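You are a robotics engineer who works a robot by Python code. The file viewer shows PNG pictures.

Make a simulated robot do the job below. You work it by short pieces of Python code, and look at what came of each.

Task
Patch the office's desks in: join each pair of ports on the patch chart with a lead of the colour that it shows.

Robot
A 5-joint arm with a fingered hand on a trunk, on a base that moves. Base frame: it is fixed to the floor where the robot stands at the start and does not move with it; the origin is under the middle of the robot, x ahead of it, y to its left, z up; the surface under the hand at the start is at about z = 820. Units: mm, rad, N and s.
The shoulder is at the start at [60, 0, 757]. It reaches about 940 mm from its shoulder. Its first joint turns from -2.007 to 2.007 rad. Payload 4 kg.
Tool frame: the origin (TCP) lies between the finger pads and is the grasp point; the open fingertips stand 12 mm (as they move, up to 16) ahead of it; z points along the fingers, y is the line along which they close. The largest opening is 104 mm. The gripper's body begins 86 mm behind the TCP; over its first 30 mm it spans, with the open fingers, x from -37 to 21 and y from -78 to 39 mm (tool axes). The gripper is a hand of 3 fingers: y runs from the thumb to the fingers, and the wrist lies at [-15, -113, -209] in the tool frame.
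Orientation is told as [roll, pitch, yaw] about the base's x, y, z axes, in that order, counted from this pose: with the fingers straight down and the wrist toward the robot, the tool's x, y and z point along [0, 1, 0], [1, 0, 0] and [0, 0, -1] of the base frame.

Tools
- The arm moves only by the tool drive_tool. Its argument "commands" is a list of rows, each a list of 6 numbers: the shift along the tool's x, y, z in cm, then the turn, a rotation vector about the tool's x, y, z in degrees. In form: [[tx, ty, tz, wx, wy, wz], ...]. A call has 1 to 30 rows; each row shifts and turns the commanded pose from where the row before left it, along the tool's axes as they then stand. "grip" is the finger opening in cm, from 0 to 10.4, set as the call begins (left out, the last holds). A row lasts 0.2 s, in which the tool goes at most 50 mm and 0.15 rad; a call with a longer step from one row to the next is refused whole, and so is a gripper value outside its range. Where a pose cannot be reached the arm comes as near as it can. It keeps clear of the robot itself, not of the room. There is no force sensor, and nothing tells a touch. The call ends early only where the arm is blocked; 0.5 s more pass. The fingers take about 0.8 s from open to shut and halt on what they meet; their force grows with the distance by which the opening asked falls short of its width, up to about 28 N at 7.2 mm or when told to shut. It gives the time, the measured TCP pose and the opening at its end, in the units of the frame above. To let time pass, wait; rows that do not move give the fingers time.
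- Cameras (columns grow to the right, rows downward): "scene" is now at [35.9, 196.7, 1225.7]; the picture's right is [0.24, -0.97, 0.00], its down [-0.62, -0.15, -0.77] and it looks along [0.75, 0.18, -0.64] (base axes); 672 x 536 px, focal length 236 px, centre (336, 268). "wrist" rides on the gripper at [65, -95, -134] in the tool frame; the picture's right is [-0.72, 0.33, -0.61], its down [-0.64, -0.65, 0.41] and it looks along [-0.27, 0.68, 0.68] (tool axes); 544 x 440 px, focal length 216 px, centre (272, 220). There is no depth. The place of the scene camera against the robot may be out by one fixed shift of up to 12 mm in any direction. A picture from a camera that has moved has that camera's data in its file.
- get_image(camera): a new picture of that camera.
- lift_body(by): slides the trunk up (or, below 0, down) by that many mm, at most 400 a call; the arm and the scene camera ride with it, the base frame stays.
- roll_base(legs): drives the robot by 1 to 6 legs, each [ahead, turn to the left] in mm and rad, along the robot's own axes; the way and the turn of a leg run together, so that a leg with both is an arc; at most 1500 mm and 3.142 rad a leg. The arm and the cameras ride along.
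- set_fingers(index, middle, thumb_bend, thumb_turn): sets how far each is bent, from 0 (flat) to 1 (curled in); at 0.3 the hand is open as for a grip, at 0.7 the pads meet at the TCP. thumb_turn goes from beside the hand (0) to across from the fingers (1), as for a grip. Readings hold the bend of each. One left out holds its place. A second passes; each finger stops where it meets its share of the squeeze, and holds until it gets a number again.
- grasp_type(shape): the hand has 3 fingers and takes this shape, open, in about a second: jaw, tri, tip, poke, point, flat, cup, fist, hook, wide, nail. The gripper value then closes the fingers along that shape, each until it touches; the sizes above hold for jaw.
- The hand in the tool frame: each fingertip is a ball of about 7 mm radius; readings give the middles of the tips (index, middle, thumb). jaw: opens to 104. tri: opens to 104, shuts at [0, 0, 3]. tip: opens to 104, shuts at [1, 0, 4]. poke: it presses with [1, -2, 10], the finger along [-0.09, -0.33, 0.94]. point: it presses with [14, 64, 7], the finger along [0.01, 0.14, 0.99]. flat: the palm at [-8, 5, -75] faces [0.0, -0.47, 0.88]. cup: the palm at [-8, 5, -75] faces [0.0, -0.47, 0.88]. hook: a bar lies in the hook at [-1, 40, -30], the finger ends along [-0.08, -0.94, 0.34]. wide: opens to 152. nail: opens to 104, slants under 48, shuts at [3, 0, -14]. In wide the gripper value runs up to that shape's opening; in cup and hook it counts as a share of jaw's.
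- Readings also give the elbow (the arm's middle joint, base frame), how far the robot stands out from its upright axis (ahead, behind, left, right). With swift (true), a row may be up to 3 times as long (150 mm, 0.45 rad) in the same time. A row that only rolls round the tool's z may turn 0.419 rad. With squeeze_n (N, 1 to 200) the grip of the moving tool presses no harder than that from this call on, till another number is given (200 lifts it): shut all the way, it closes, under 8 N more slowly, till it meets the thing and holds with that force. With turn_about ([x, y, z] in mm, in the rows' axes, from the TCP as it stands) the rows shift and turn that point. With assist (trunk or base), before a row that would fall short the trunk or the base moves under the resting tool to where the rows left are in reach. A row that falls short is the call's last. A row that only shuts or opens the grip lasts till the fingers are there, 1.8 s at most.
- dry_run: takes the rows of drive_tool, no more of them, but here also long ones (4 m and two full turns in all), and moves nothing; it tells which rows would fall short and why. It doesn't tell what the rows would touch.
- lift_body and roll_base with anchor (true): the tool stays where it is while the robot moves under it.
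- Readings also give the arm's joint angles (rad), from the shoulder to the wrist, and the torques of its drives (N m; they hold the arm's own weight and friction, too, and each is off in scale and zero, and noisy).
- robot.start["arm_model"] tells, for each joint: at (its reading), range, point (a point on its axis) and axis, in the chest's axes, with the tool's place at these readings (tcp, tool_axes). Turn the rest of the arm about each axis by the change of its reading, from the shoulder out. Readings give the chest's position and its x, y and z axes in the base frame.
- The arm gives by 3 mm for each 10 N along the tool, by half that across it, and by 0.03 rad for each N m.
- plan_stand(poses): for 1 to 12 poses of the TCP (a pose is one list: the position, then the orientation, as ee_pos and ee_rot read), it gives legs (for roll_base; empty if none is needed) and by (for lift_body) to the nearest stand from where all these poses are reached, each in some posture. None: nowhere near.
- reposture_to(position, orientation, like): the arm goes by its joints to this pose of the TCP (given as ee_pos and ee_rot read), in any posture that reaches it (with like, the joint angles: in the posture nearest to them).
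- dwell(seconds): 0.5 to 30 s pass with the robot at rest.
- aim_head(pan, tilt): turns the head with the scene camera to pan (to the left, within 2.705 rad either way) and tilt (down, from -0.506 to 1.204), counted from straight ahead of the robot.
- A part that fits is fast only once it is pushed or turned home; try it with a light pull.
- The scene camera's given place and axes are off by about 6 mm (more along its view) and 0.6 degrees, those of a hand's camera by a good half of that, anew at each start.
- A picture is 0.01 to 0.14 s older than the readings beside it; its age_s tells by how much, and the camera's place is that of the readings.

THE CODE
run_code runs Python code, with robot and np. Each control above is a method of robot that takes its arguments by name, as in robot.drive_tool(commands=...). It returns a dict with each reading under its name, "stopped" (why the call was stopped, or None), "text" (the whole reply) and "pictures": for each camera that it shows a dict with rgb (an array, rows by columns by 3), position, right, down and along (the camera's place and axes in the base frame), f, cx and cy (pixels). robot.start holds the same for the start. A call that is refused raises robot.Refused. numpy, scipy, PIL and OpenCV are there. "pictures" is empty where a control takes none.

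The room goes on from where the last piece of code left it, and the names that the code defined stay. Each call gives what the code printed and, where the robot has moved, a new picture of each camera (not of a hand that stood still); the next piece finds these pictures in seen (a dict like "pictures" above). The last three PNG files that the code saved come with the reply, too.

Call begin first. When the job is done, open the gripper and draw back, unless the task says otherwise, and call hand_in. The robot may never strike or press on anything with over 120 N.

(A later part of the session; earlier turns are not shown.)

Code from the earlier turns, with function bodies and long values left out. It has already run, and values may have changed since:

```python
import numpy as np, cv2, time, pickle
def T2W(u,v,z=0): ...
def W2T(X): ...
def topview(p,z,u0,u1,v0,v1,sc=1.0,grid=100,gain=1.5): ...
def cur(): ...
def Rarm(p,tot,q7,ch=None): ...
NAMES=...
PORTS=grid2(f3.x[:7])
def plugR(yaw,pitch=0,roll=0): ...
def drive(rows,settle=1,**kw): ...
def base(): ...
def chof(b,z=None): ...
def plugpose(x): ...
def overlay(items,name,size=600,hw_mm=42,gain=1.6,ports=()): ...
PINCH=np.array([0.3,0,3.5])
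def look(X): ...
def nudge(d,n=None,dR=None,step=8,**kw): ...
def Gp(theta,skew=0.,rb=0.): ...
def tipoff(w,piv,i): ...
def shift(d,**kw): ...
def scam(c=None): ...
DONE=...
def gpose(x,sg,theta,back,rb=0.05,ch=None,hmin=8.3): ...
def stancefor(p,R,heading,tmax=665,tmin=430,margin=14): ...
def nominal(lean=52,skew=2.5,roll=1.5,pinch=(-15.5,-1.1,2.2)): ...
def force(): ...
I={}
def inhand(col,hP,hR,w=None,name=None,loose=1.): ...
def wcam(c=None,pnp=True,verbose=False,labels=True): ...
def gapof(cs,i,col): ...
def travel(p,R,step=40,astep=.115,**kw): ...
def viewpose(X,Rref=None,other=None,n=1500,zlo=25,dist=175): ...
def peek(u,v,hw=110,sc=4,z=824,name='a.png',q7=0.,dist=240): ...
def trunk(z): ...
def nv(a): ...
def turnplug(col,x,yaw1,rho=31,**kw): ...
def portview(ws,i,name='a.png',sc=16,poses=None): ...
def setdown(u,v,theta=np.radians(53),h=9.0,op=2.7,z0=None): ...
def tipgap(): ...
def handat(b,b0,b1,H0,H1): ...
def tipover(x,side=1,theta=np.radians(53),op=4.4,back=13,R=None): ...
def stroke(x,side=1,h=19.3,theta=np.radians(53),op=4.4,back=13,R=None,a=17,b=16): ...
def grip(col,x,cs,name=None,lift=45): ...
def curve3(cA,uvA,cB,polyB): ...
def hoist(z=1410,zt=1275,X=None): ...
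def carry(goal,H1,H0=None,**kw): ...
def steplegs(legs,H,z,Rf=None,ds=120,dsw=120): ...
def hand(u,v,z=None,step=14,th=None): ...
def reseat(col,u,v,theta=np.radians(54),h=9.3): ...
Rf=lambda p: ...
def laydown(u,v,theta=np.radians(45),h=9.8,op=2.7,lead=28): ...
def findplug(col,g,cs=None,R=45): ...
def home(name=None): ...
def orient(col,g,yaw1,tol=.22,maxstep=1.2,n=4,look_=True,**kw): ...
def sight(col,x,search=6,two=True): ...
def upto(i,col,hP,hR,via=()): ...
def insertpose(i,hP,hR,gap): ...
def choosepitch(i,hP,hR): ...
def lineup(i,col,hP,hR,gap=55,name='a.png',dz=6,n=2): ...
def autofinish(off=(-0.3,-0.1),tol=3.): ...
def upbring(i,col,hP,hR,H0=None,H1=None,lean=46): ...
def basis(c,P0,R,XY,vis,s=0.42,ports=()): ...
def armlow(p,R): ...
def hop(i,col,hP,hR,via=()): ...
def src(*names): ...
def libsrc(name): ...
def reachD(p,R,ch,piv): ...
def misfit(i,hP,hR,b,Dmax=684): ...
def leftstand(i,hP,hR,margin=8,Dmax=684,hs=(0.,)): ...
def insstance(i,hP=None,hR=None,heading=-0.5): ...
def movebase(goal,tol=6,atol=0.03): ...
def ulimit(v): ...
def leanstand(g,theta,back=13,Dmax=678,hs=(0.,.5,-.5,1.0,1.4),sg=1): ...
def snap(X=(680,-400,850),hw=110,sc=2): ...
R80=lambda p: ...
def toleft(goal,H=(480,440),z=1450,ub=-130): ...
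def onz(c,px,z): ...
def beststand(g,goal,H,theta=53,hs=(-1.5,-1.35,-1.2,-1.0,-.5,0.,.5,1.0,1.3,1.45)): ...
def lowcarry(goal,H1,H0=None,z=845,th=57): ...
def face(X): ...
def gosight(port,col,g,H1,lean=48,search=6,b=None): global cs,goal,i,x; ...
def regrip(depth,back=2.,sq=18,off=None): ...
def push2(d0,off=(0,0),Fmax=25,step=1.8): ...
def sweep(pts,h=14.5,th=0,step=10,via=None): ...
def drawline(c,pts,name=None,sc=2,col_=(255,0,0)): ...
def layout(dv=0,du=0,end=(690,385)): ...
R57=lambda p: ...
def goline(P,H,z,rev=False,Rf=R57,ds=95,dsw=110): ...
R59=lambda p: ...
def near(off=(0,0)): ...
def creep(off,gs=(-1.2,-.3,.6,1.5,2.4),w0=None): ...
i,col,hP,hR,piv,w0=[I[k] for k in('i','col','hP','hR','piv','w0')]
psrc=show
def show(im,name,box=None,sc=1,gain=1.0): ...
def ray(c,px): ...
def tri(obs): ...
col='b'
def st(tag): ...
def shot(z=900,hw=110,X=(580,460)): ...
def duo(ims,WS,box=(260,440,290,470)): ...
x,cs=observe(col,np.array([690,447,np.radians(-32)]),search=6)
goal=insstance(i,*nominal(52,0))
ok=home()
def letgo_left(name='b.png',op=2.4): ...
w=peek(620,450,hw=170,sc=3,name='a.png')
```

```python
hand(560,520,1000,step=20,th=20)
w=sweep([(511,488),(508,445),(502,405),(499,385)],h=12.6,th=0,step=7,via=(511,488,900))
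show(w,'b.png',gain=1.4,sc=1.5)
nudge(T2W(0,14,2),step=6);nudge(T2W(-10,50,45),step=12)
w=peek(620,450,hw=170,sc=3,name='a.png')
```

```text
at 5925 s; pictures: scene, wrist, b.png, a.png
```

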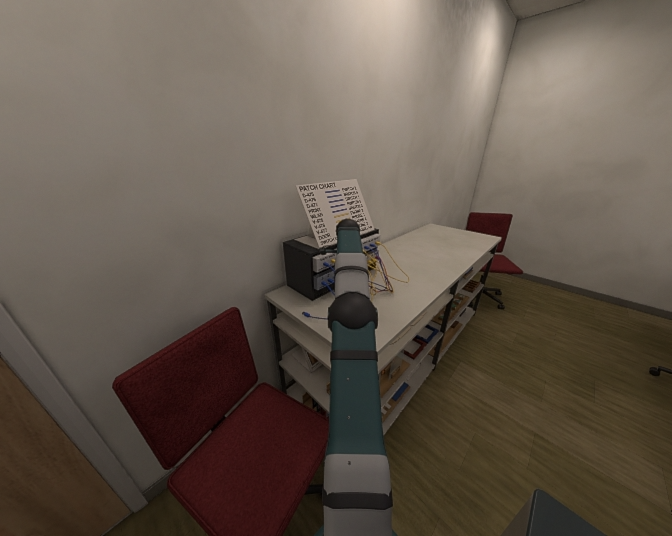

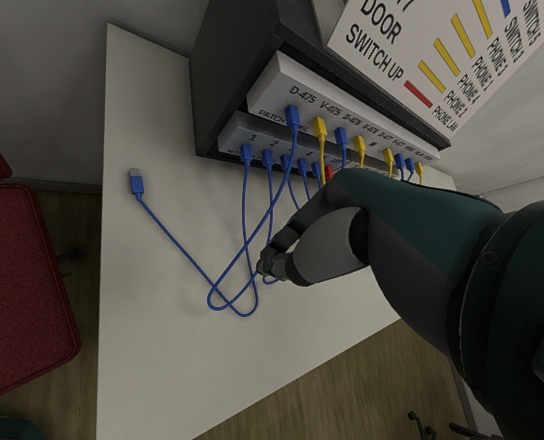

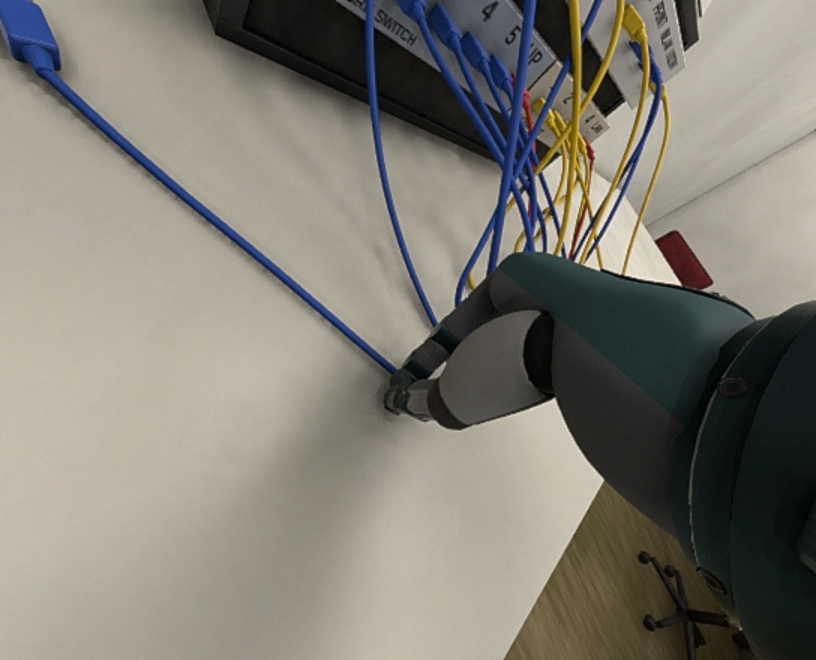

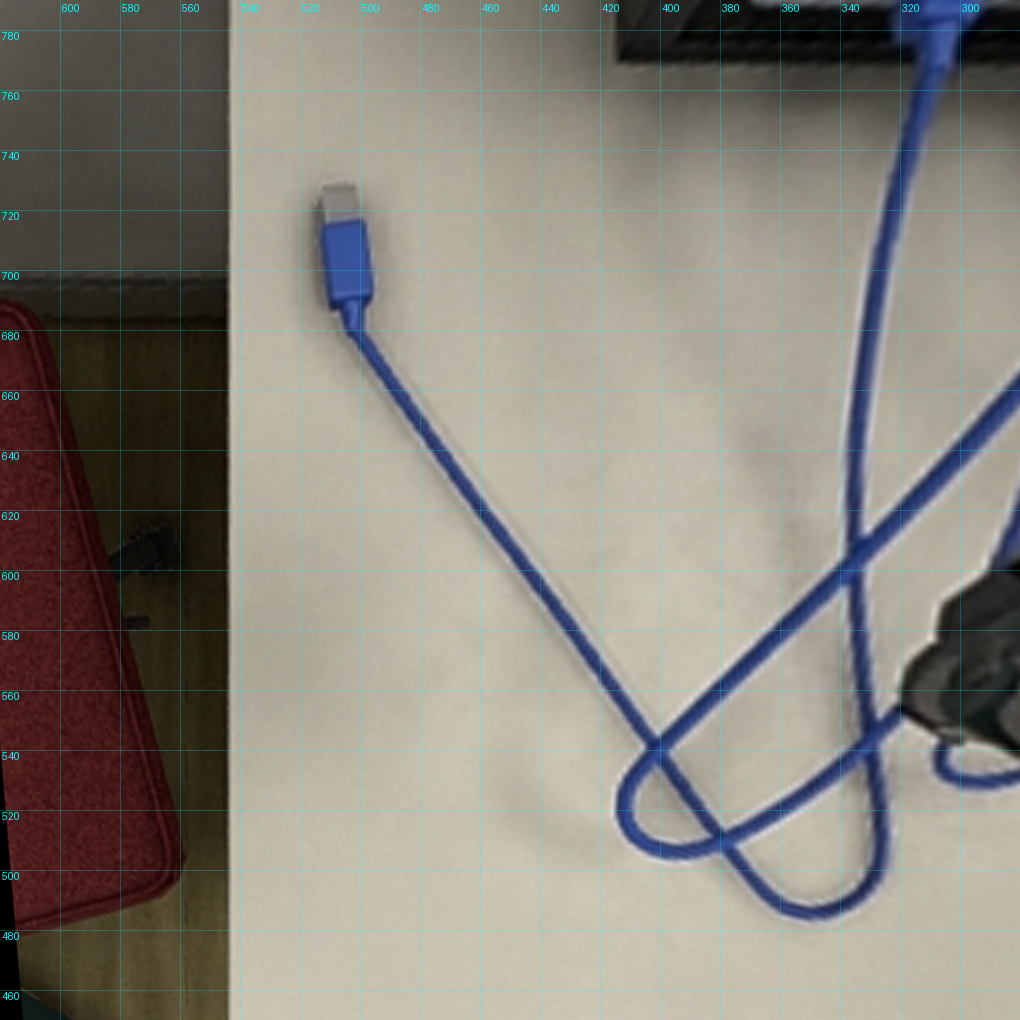

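```python
x=findplug(col,np.array([716,506,np.radians(5)]),[w],R=10)
g_=insstance(NAMES.index('D477'),*nominal(50,0));print(g_,base())
P0,Rp=plugpose(x);R=Rp@Gp(np.radians(53),.0,.015);p=P0-15*Rp[:,0]-R@PINCH
for h in (-1.0,-.5,0.,.3): print(h,stancefor(p,R,h,tmax=684,margin=8))
print('skew here',np.degrees(gpose(x,1,np.radians(53),15,0.)[2]),'skew at goal',np.degrees(gpose(x,1,np.radians(53),15,0.,ch=chof(g_))[2]))
```

```text
found [713.629 506.223] 7.6079929677185945 [np.float64(0.1)]
[ 50.    743.139  -0.5  ] [ 11.2   926.302  -0.   ]
-1.0 [ -5.    993.703  -1.   ]
-0.5 [  5.   949.96  -0.5 ]
0.0 [ 10.    912.204   0.   ]
0.3 [ 10.    896.425   0.3  ]
skew here -1.2490528777901069 skew at goal 12.654485827877037
at 5925 s; pictures: none, as the robot has not moved
```

```python
gosight('D477','b',x,(680,490),lean=50,b=base())
```

```text
goal [ 50.    743.139  -0.5  ]
plug [714.4 504.9] yaw 7.6 lift -1.5 pitch 0.3 roll 0.7 rms 0.08
[(np.float64(0.076), 1), (np.float64(0.093), 110), (np.float64(0.098), -55), (np.float64(0.215), 43)]
[714.4 504.9] yaw 7.6 lift -1.5 pitch 0.3 roll 0.7 skew -1.7
at 5932 s; pictures: scene, wrist, a.png
```

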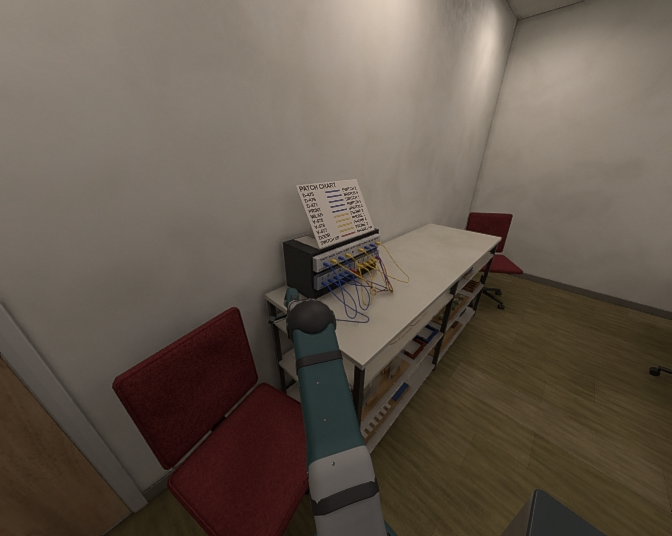

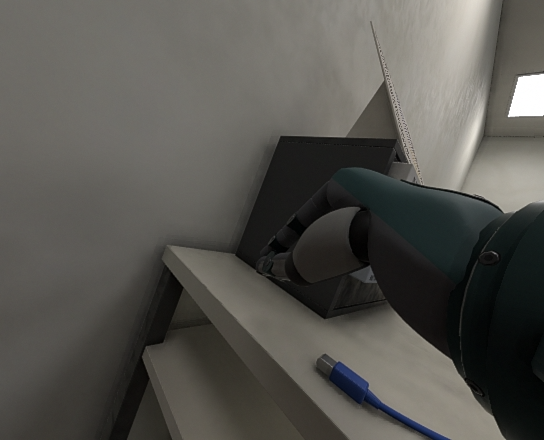

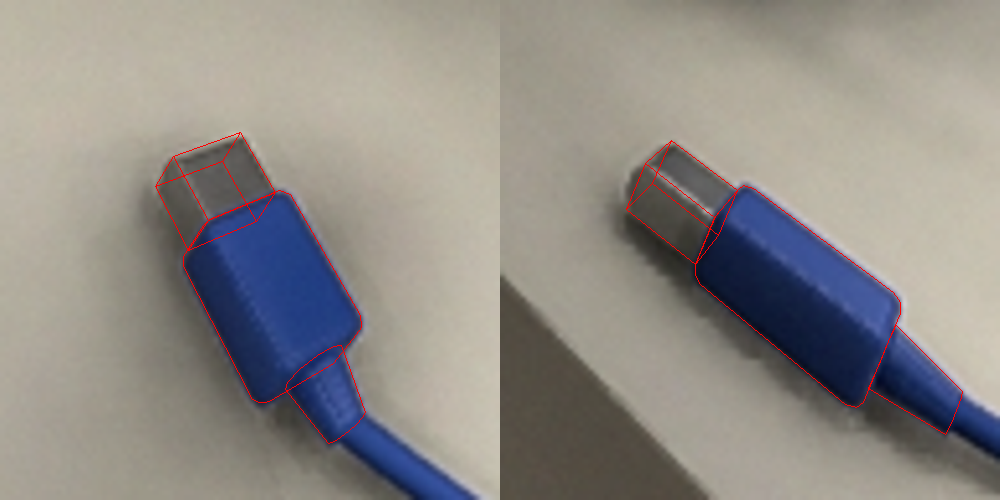

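```python
hP,hR=grip(col,x,cs,lift=14); print(tipgap(), W2T(cur()[0]), base())
```

```text
skew -1.7 q [ 0.646  0.832  1.544 -0.299  1.16 ]
before closing: pinch [-14.92   0.61   4.18] skew -1.7 roll 0.2 lean 53.2 wrist 1.18
opening 13.8 [[0.9, 14.5, 3.9], [0.7, -13.9, 3.9]]
in hand: pinch [-15.6    1.26   3.4 ] skew -1.6 roll 0.8 lean 54.7 rms 14 | prior pinch [-14.94   0.85   4.18] skew 0.0 roll 0.2 lean 53.2
28.4 [696.83  502.173 846.8  ] [ 11.109 926.57   -0.   ]
at 5944 s; pictures: scene, wrist, b.png
```

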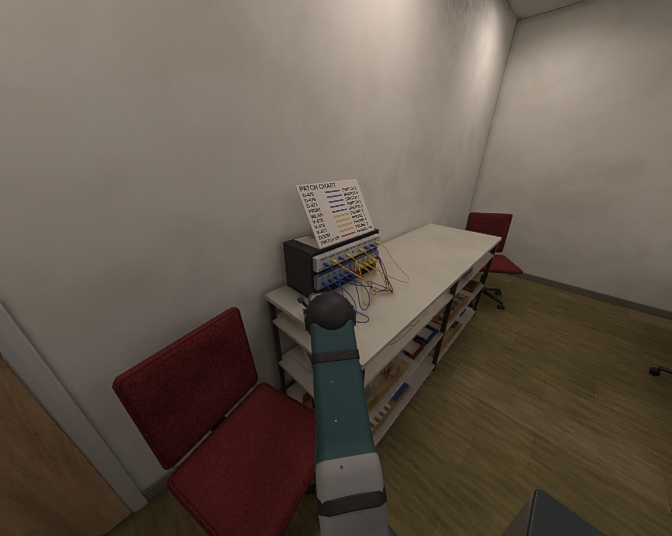

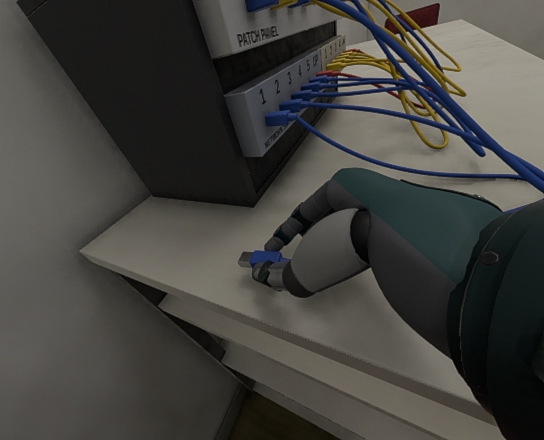

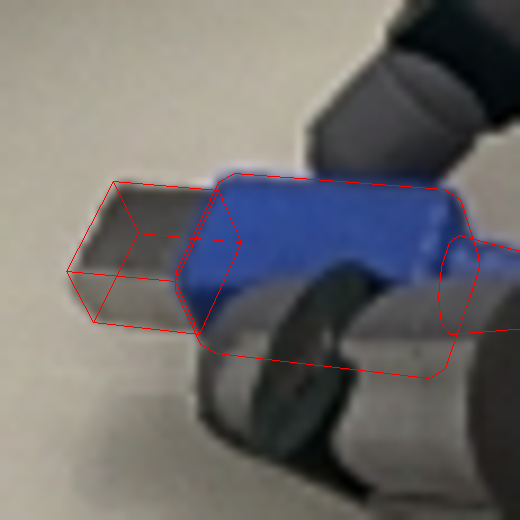

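```python
print(goal,insstance(i,*nominal(52,0)),insstance(i,*nominal(46,0)))
lowcarry(goal,(685,505),(690,505))
hP,hR,w=inhand(col,hP,hR,name='b.png');print(tipgap(),W2T(cur()[0]));look(T2W(600,330,950))
```

```text
[ 50.    743.139  -0.5  ] [ 45.    731.389  -0.5  ] [ 55.    756.836  -0.25 ]
legs [[-110.0, 0.0], [0.0, -1.19], [140.77, 0.0], [0.0, 0.69], [110.0, 0.0]]
goto off by [ 1.615 -3.243  3.5  ] 0.001
[ 49.122 740.923  -0.496] 16.668609726240334
in hand: pinch [-16.61   0.94   3.39] skew -0.9 roll 0.3 lean 52.5 rms 15 | prior pinch [-14.93   0.4    4.18] skew 0.0 roll 0.2 lean 53.2
26.7 [711.579 492.5   843.2  ]
at 5994 s; pictures: scene, wrist, b.png
```

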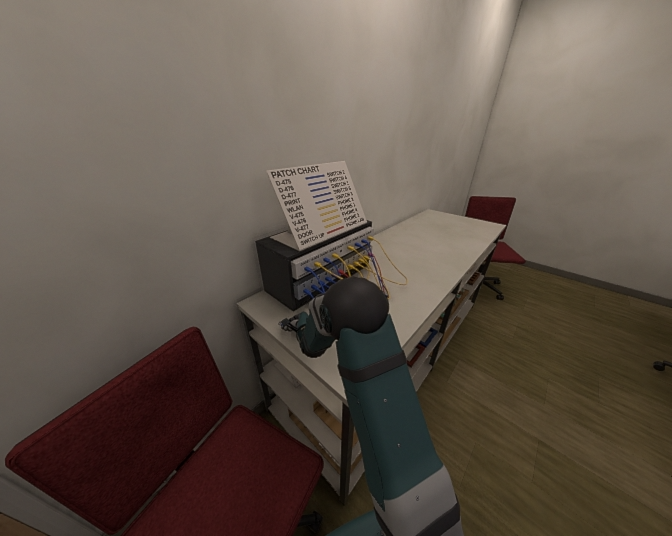

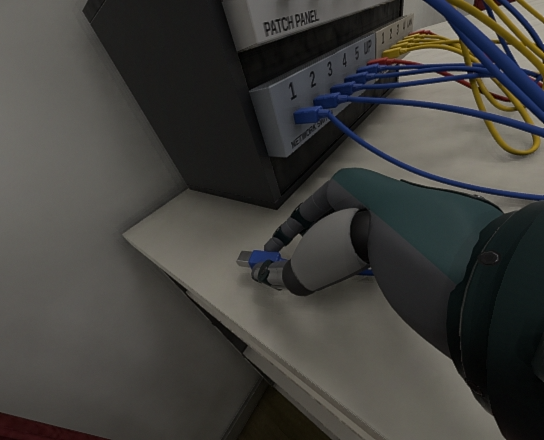

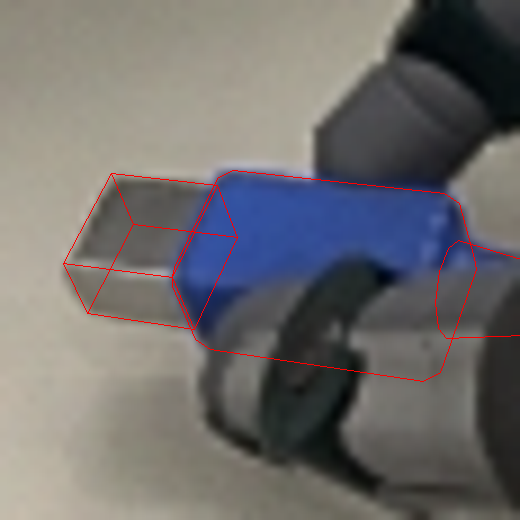

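```python
WS=[];CS=[]
def step_(u,v,z,th,step=11):
    hand(u,v,z,step=step,th=th);WS.append(wcam(pnp=False));CS.append(scam());st('')
step_(650,520,880,66);step_(590,510,935,76);trunk(1070);step_(550,450,1065,82);step_(535,370,1095,82)
def strip(n=4):
    a=[np.array(show(c,None,box=(270,235,420,365),sc=2.8,gain=1.3)) for c in CS[-n:]];b=[np.array(show(w,None,box=(124,60,544,440),gain=1.4)) for w in WS[-n:]]
    show(np.vstack([np.hstack(a),np.hstack(b)]),'a.png')
strip();hP,hR,w=inhand(col,hP,hR,name='b.png')
```

```text
[649. 520. 880.] gap 26.7 t 5996
 [592. 509. 935.] gap 26.7 t 5998
 [ 549.  451. 1065.] gap 26.7 t 6002
 [ 536.  370. 1094.] gap 26.7 t 6004
in hand: pinch [-16.91   0.94   3.16] skew -0.1 roll -1.5 lean 48.5 rms 15 | prior pinch [-14.93   0.4    4.18] skew 0.0 roll 0.2 lean 53.2
at 6004 s; pictures: scene, wrist, a.png, b.png
```

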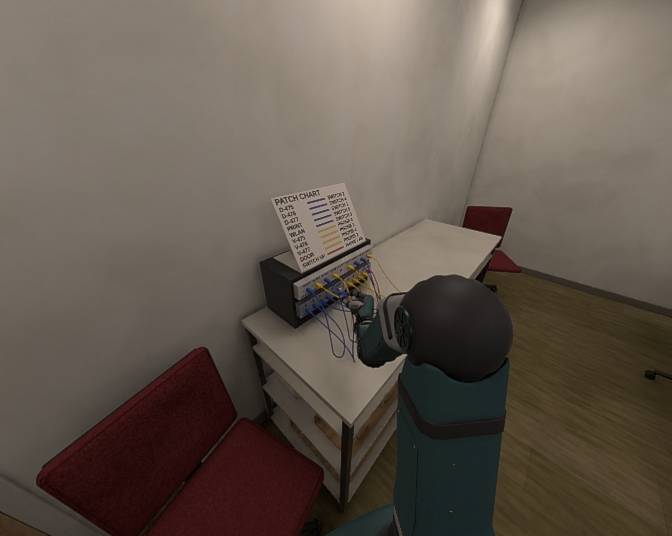

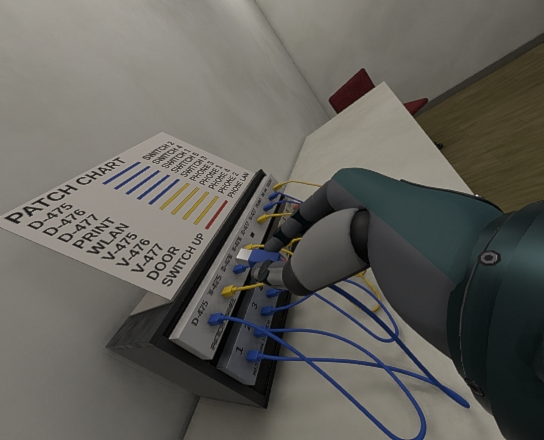

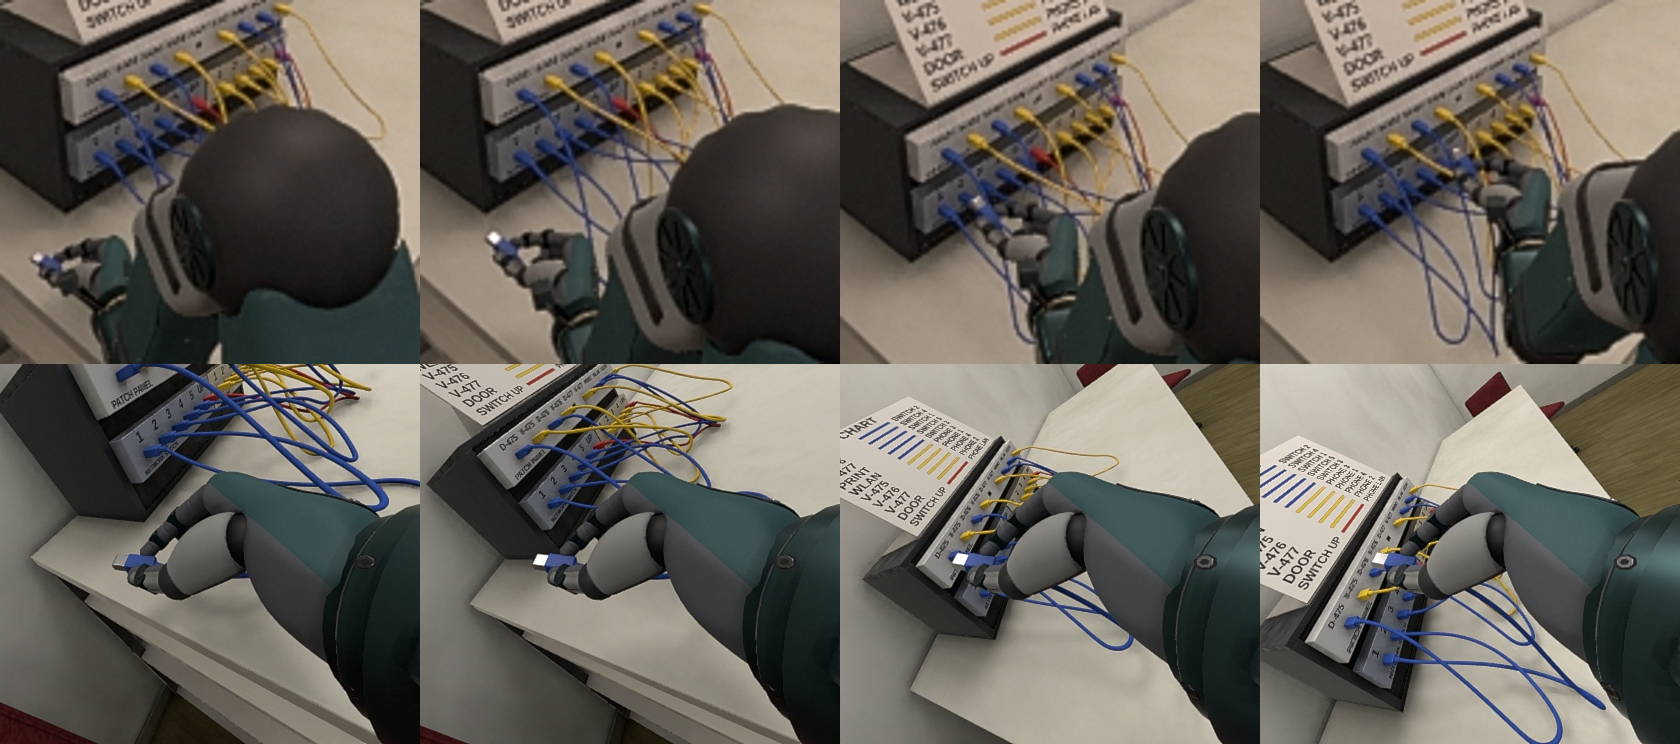

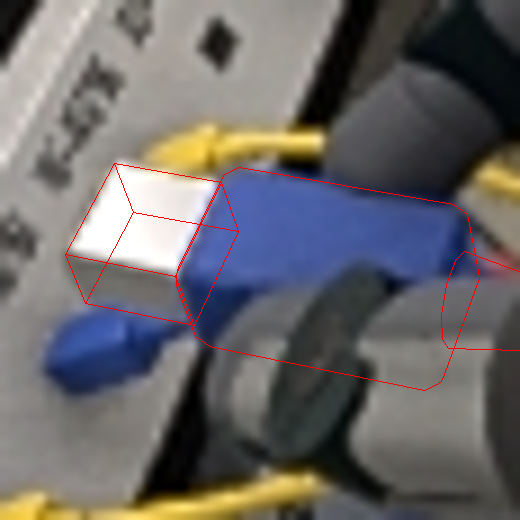

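```python
step_(555,280,1100,80);step_(600,205,1080,74);step_(655,166,1035,60,step=9)
strip(3);hP,hR,w=inhand(col,hP,hR,name='b.png')
```

```text
[ 556.  279. 1100.] gap 26.7 t 6006
 [ 598.  205. 1080.] gap 26.7 t 6009
 [ 656.  166. 1035.] gap 26.7 t 6012
in hand: pinch [-16.96   1.41   3.13] skew 1.5 roll 1.5 lean 46.5 rms 16 | prior pinch [-14.93   0.4    4.18] skew 0.0 roll 0.2 lean 53.2
at 6011 s; pictures: scene, wrist, a.png, b.png
```

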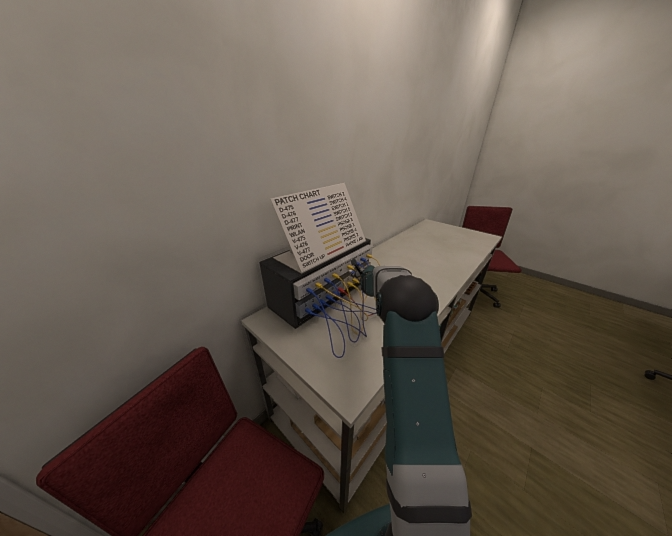

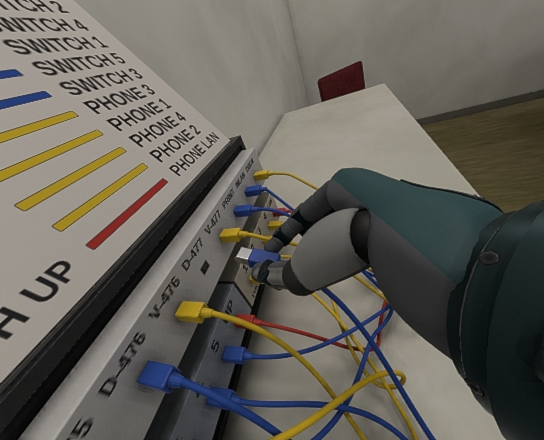

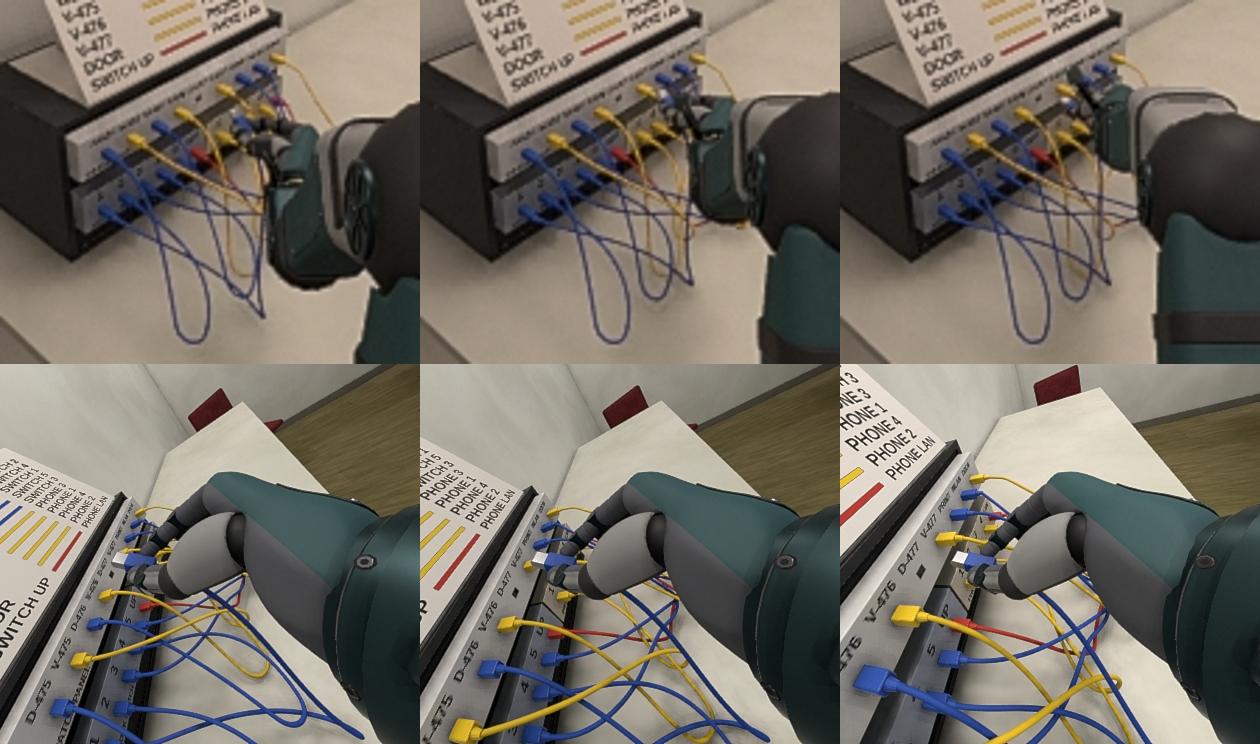

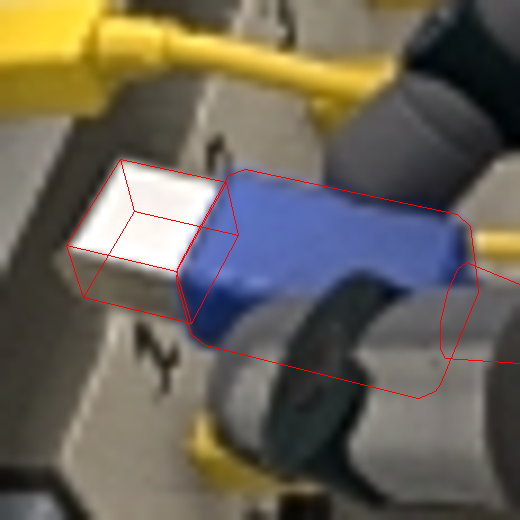

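```python
hP,hR=lineup(i,col,hP,hR,gap=36,dz=4,name='c.png');print(tipgap())
if I['misfit']<3: w=near((-0.3,0.4))
```

```text
in hand: pinch [-16.84   2.02   3.47] skew 1.5 roll 2.3 lean 43.7 rms 18 | prior pinch [-14.96   1.5    4.18] skew 0.0 roll 0.2 lean 53.2
in hand: pinch [-16.89   2.2    3.73] skew 1.3 roll 3.1 lean 42.7 rms 18 | prior pinch [-14.96   1.5    4.18] skew 0.0 roll 0.2 lean 53.2
misfit 0.85 roll,pitch(down),yaw [ 0.8 -3.2  1.7] (array([0.273, 0.956, 0.976, 0.196, 1.014]), True)
24.5
near fit: pinch [-17.17   2.22   4.01] skew 2.9 roll 2.6 lean 43.1 rms 15 tip moved [ 0.22 -0.9  -0.4 ]
[-1.939 -0.058  0.337] F -0.0 [-0.105 -2.984 -0.111]
at 6016 s; pictures: scene, wrist, c.png, b.png, a.png
```

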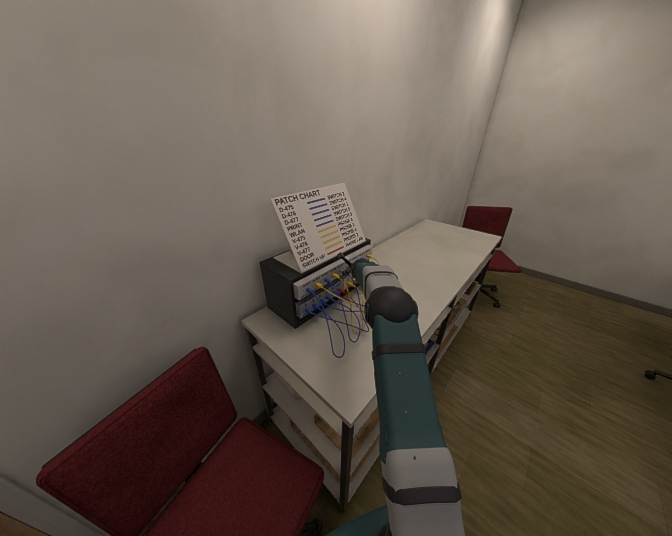

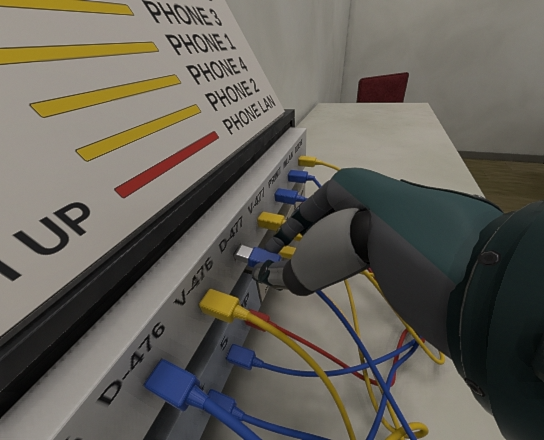

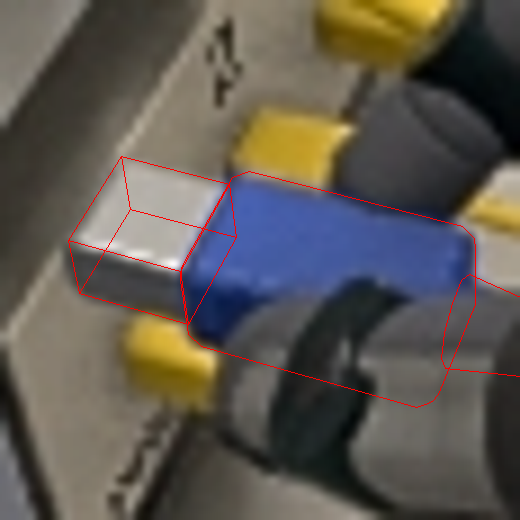

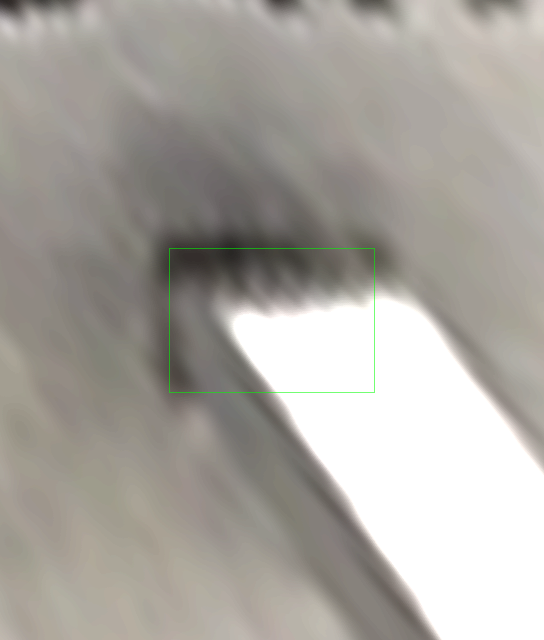

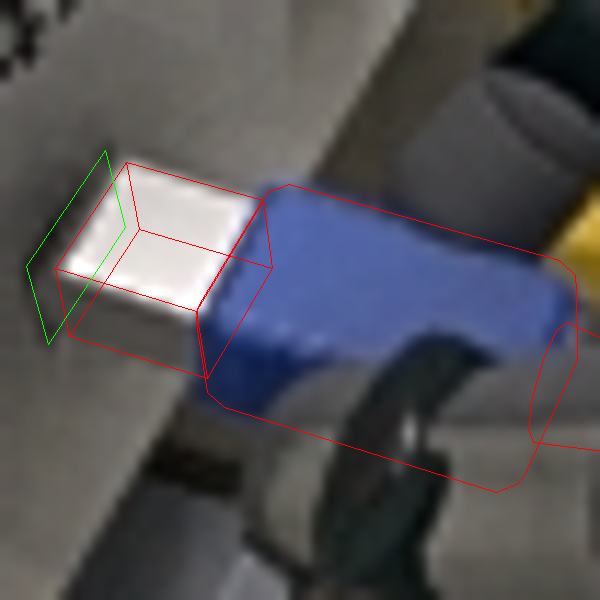

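```python
w=creep((-0.1,0.4),w0=w);print(tipgap())
```

```text
[-1.27 -0.23  0.37] [-0.02 -0.91  2.55] depth -1.3 F -0.3
  [0.22 0.45 0.72] [-0.11 -2.41  4.18] depth 0.3 F 0.0
  [ 0.93 -0.14  0.59] [ 0.05 -2.5   4.35] depth 0.9 F 0.2
  [ 0.9  -0.07  0.7 ] [ 0.03 -2.5   4.35] depth 0.9 F -0.1
  [2.33 0.15 0.39] [ 1.14 -2.55  5.03] depth 1.2 F 2.5
25.799999999999997
at 6024 s; pictures: scene, wrist, b.png
```

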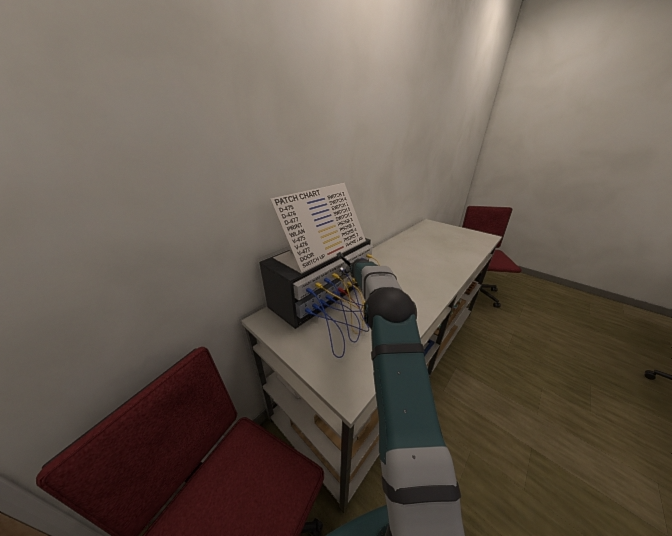

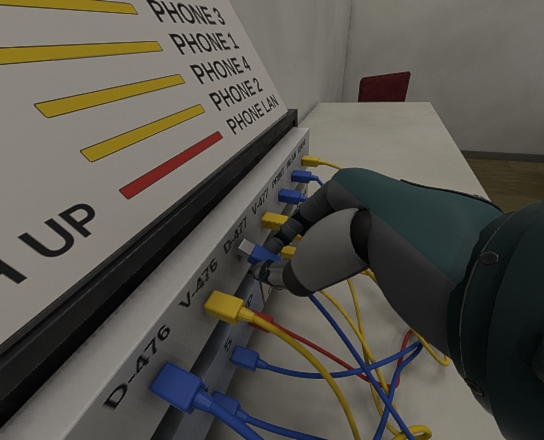

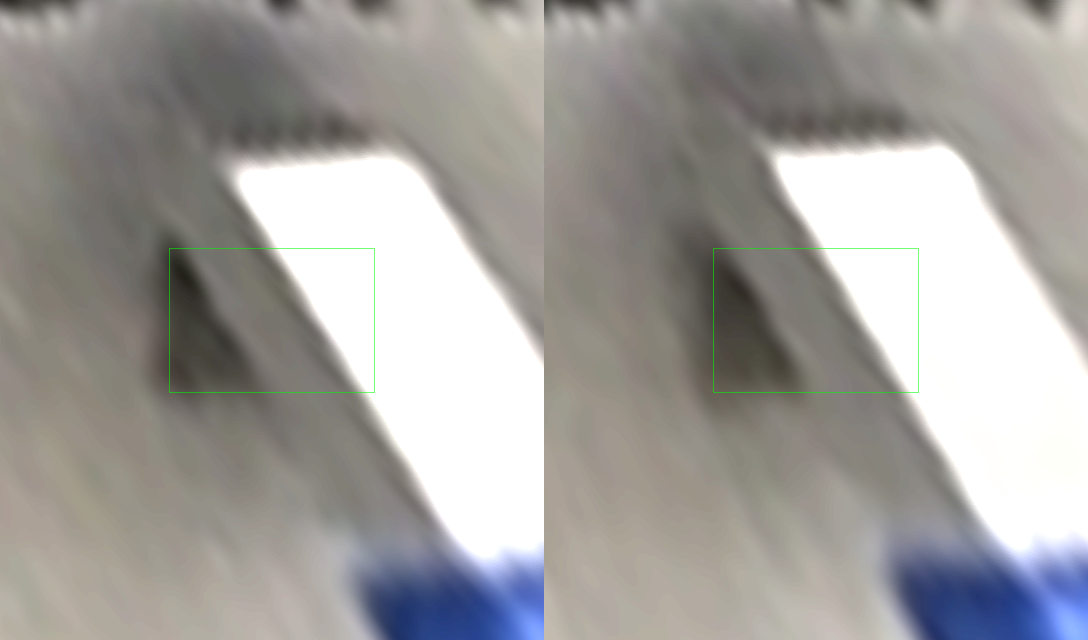

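```python
WS=[];CS=[]
nudge(T2W(-30,0,6),step=8);step_(655,168,1038,52,step=9)
step_(600,205,1080,62);step_(555,280,1100,66);step_(535,370,1095,66);step_(555,455,1065,66);step_(600,500,1030,58);trunk(975);step_(655,503,885,45)
strip(4)
```

```text
[ 655.  167. 1038.] gap 25.8 t 6027
 [ 600.  205. 1079.] gap 25.5 t 6029
 [ 555.  282. 1099.] gap 25.8 t 6031
 [ 535.  369. 1095.] gap 25.8 t 6034
 [ 555.  458. 1068.] gap 25.8 t 6036
 [ 599.  499. 1030.] gap 25.6 t 6038
 [655. 504. 883.] gap 25.6 t 6042
at 6042 s; pictures: scene, wrist, a.png
```

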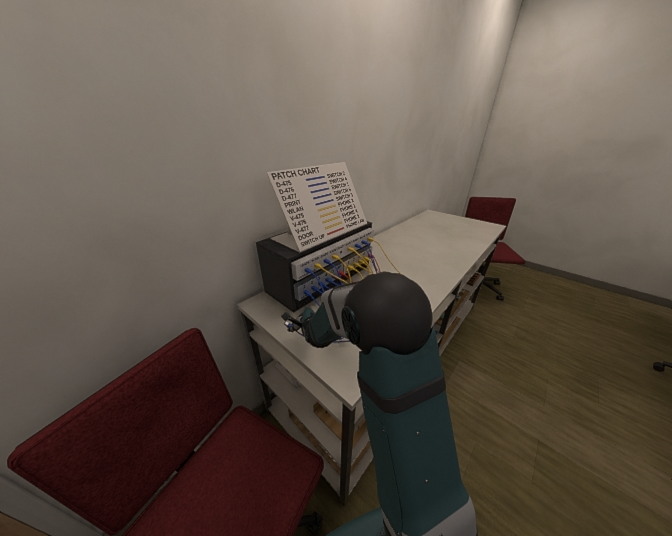

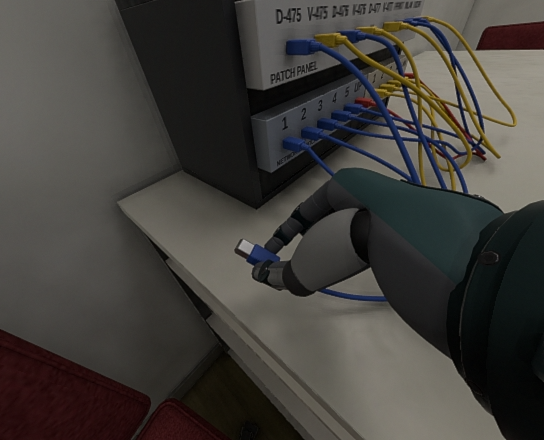

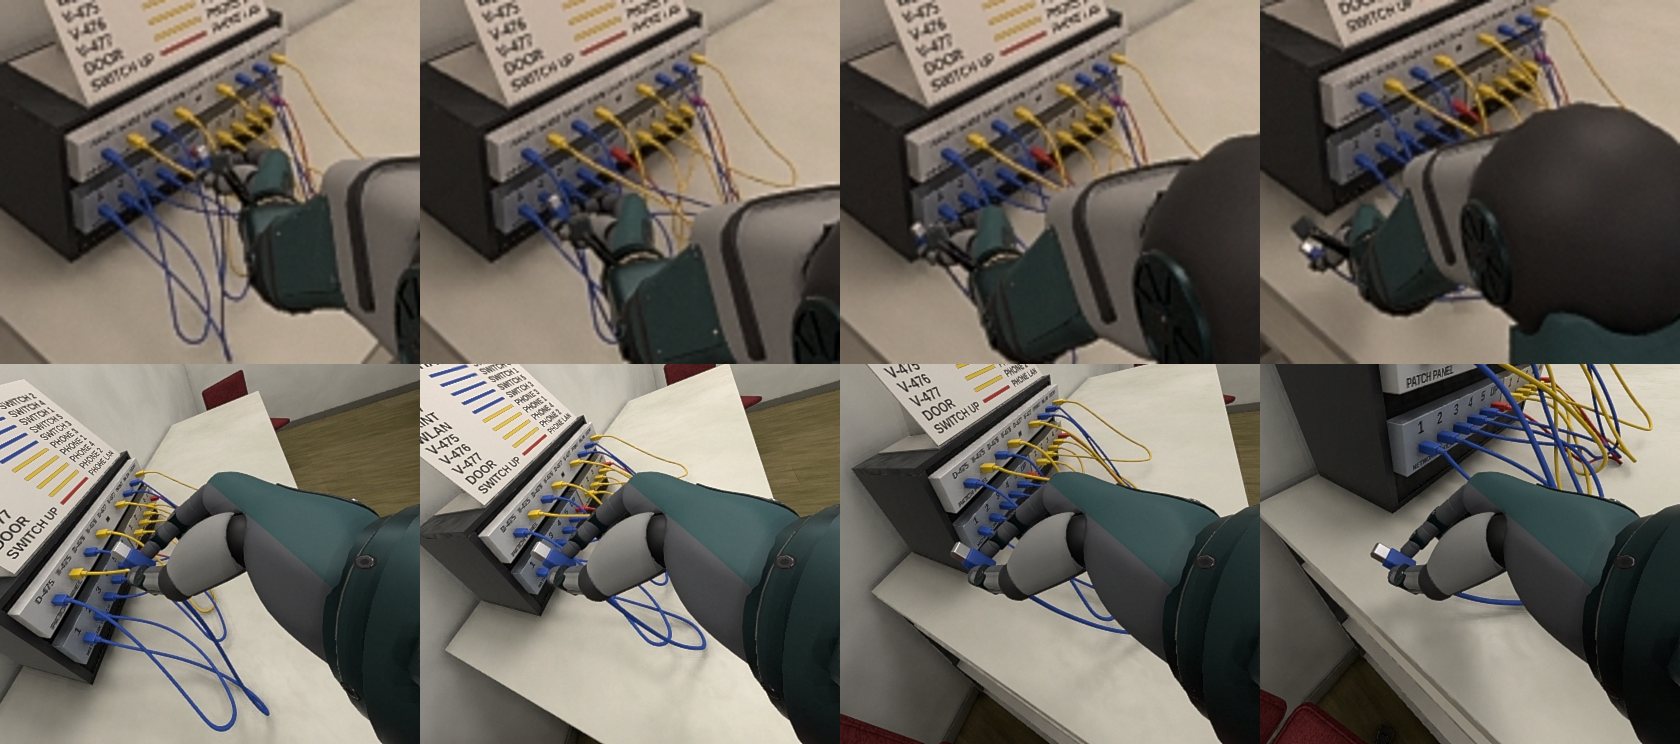

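```python
g=laydown(690,492,theta=np.radians(48),h=10.0,lead=22);print(g,np.degrees(g[2]))
X=T2W(*(g[:2]-15*nv(g[2])),826);vp=viewpose(X,Rarm(X+[0,0,40],2.3,0),dist=200);travel(*vp[:2]);w=wcam();x=findplug(col,g,[w],R=25)
topview(w,824,560,780,400,580,4,20,1.5).save('b.png')
overlay([(w,)+plugpose(x)],'a.png',size=500,hw_mm=50);print('skew',np.degrees(gpose(x,1,np.radians(53),15,0.)[2]))
```

```text
[701.199 496.311   0.367] 21.05189774768829
found [705.255 498.499] 26.308102397399704 [np.float64(0.06)]
skew -7.270952679001814
at 6054 s; pictures: scene, wrist, b.png, a.png
```

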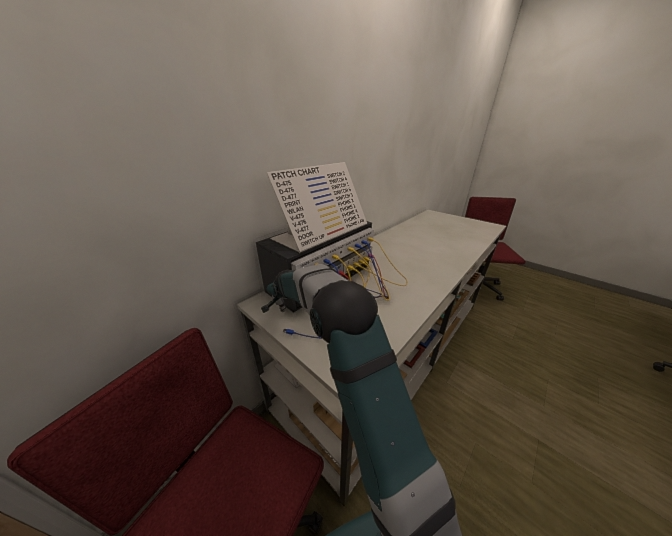

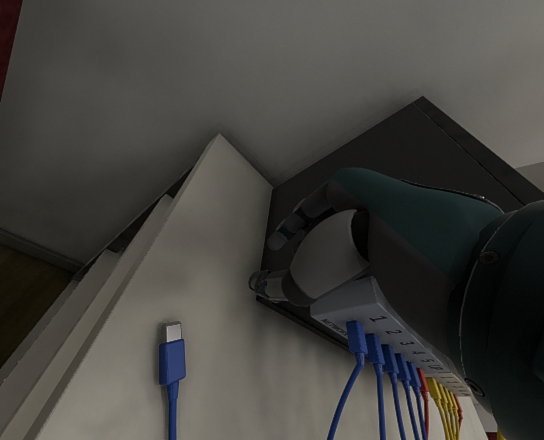

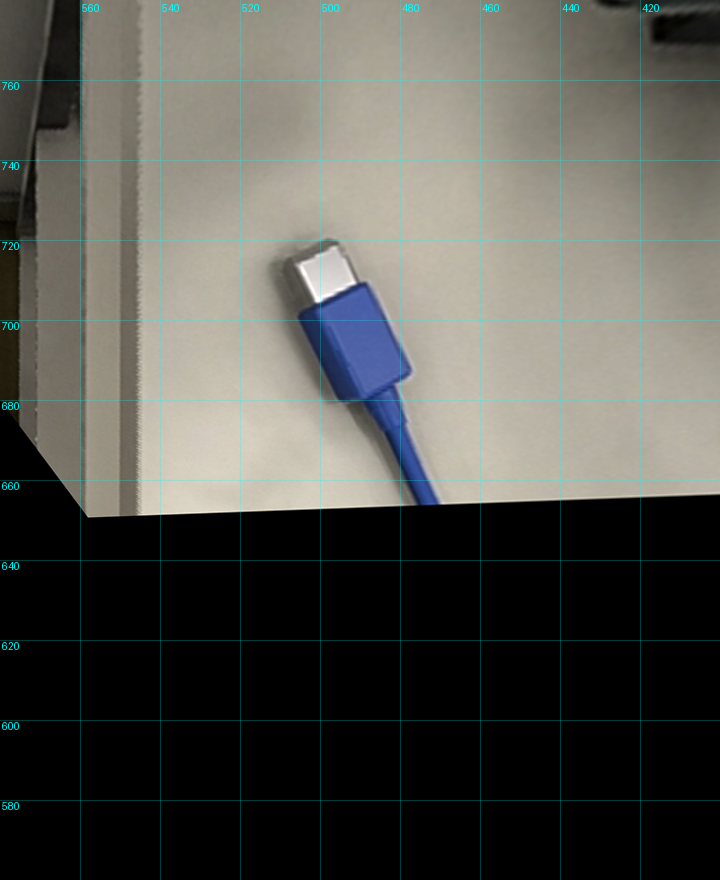

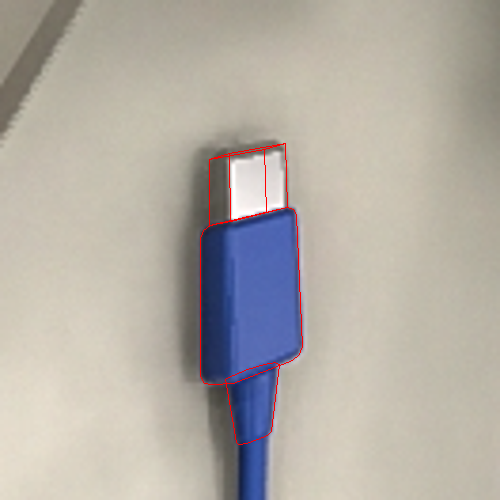

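```python
g1=turnplug(col,x,np.radians(9),op=3.2)
X=T2W(*(g1[:2]-15*nv(g1[2])),826);vp=viewpose(X,Rarm(X+[0,0,40],2.3,0),dist=200);travel(*vp[:2]);w=wcam();x=findplug(col,g1,[w],R=21)
overlay([(w,)+plugpose(x)],'a.png',size=500,hw_mm=50);print('skew',np.degrees(gpose(x,1,np.radians(53),15,0.)[2]))
```

```text
tip at [691.866 515.307 829.547] wrist 0.14
found [711.507 488.668] 22.756601602692736 [np.float64(0.09)]
skew -4.237720906988456
at 6062 s; pictures: scene, wrist, b.png, a.png
```

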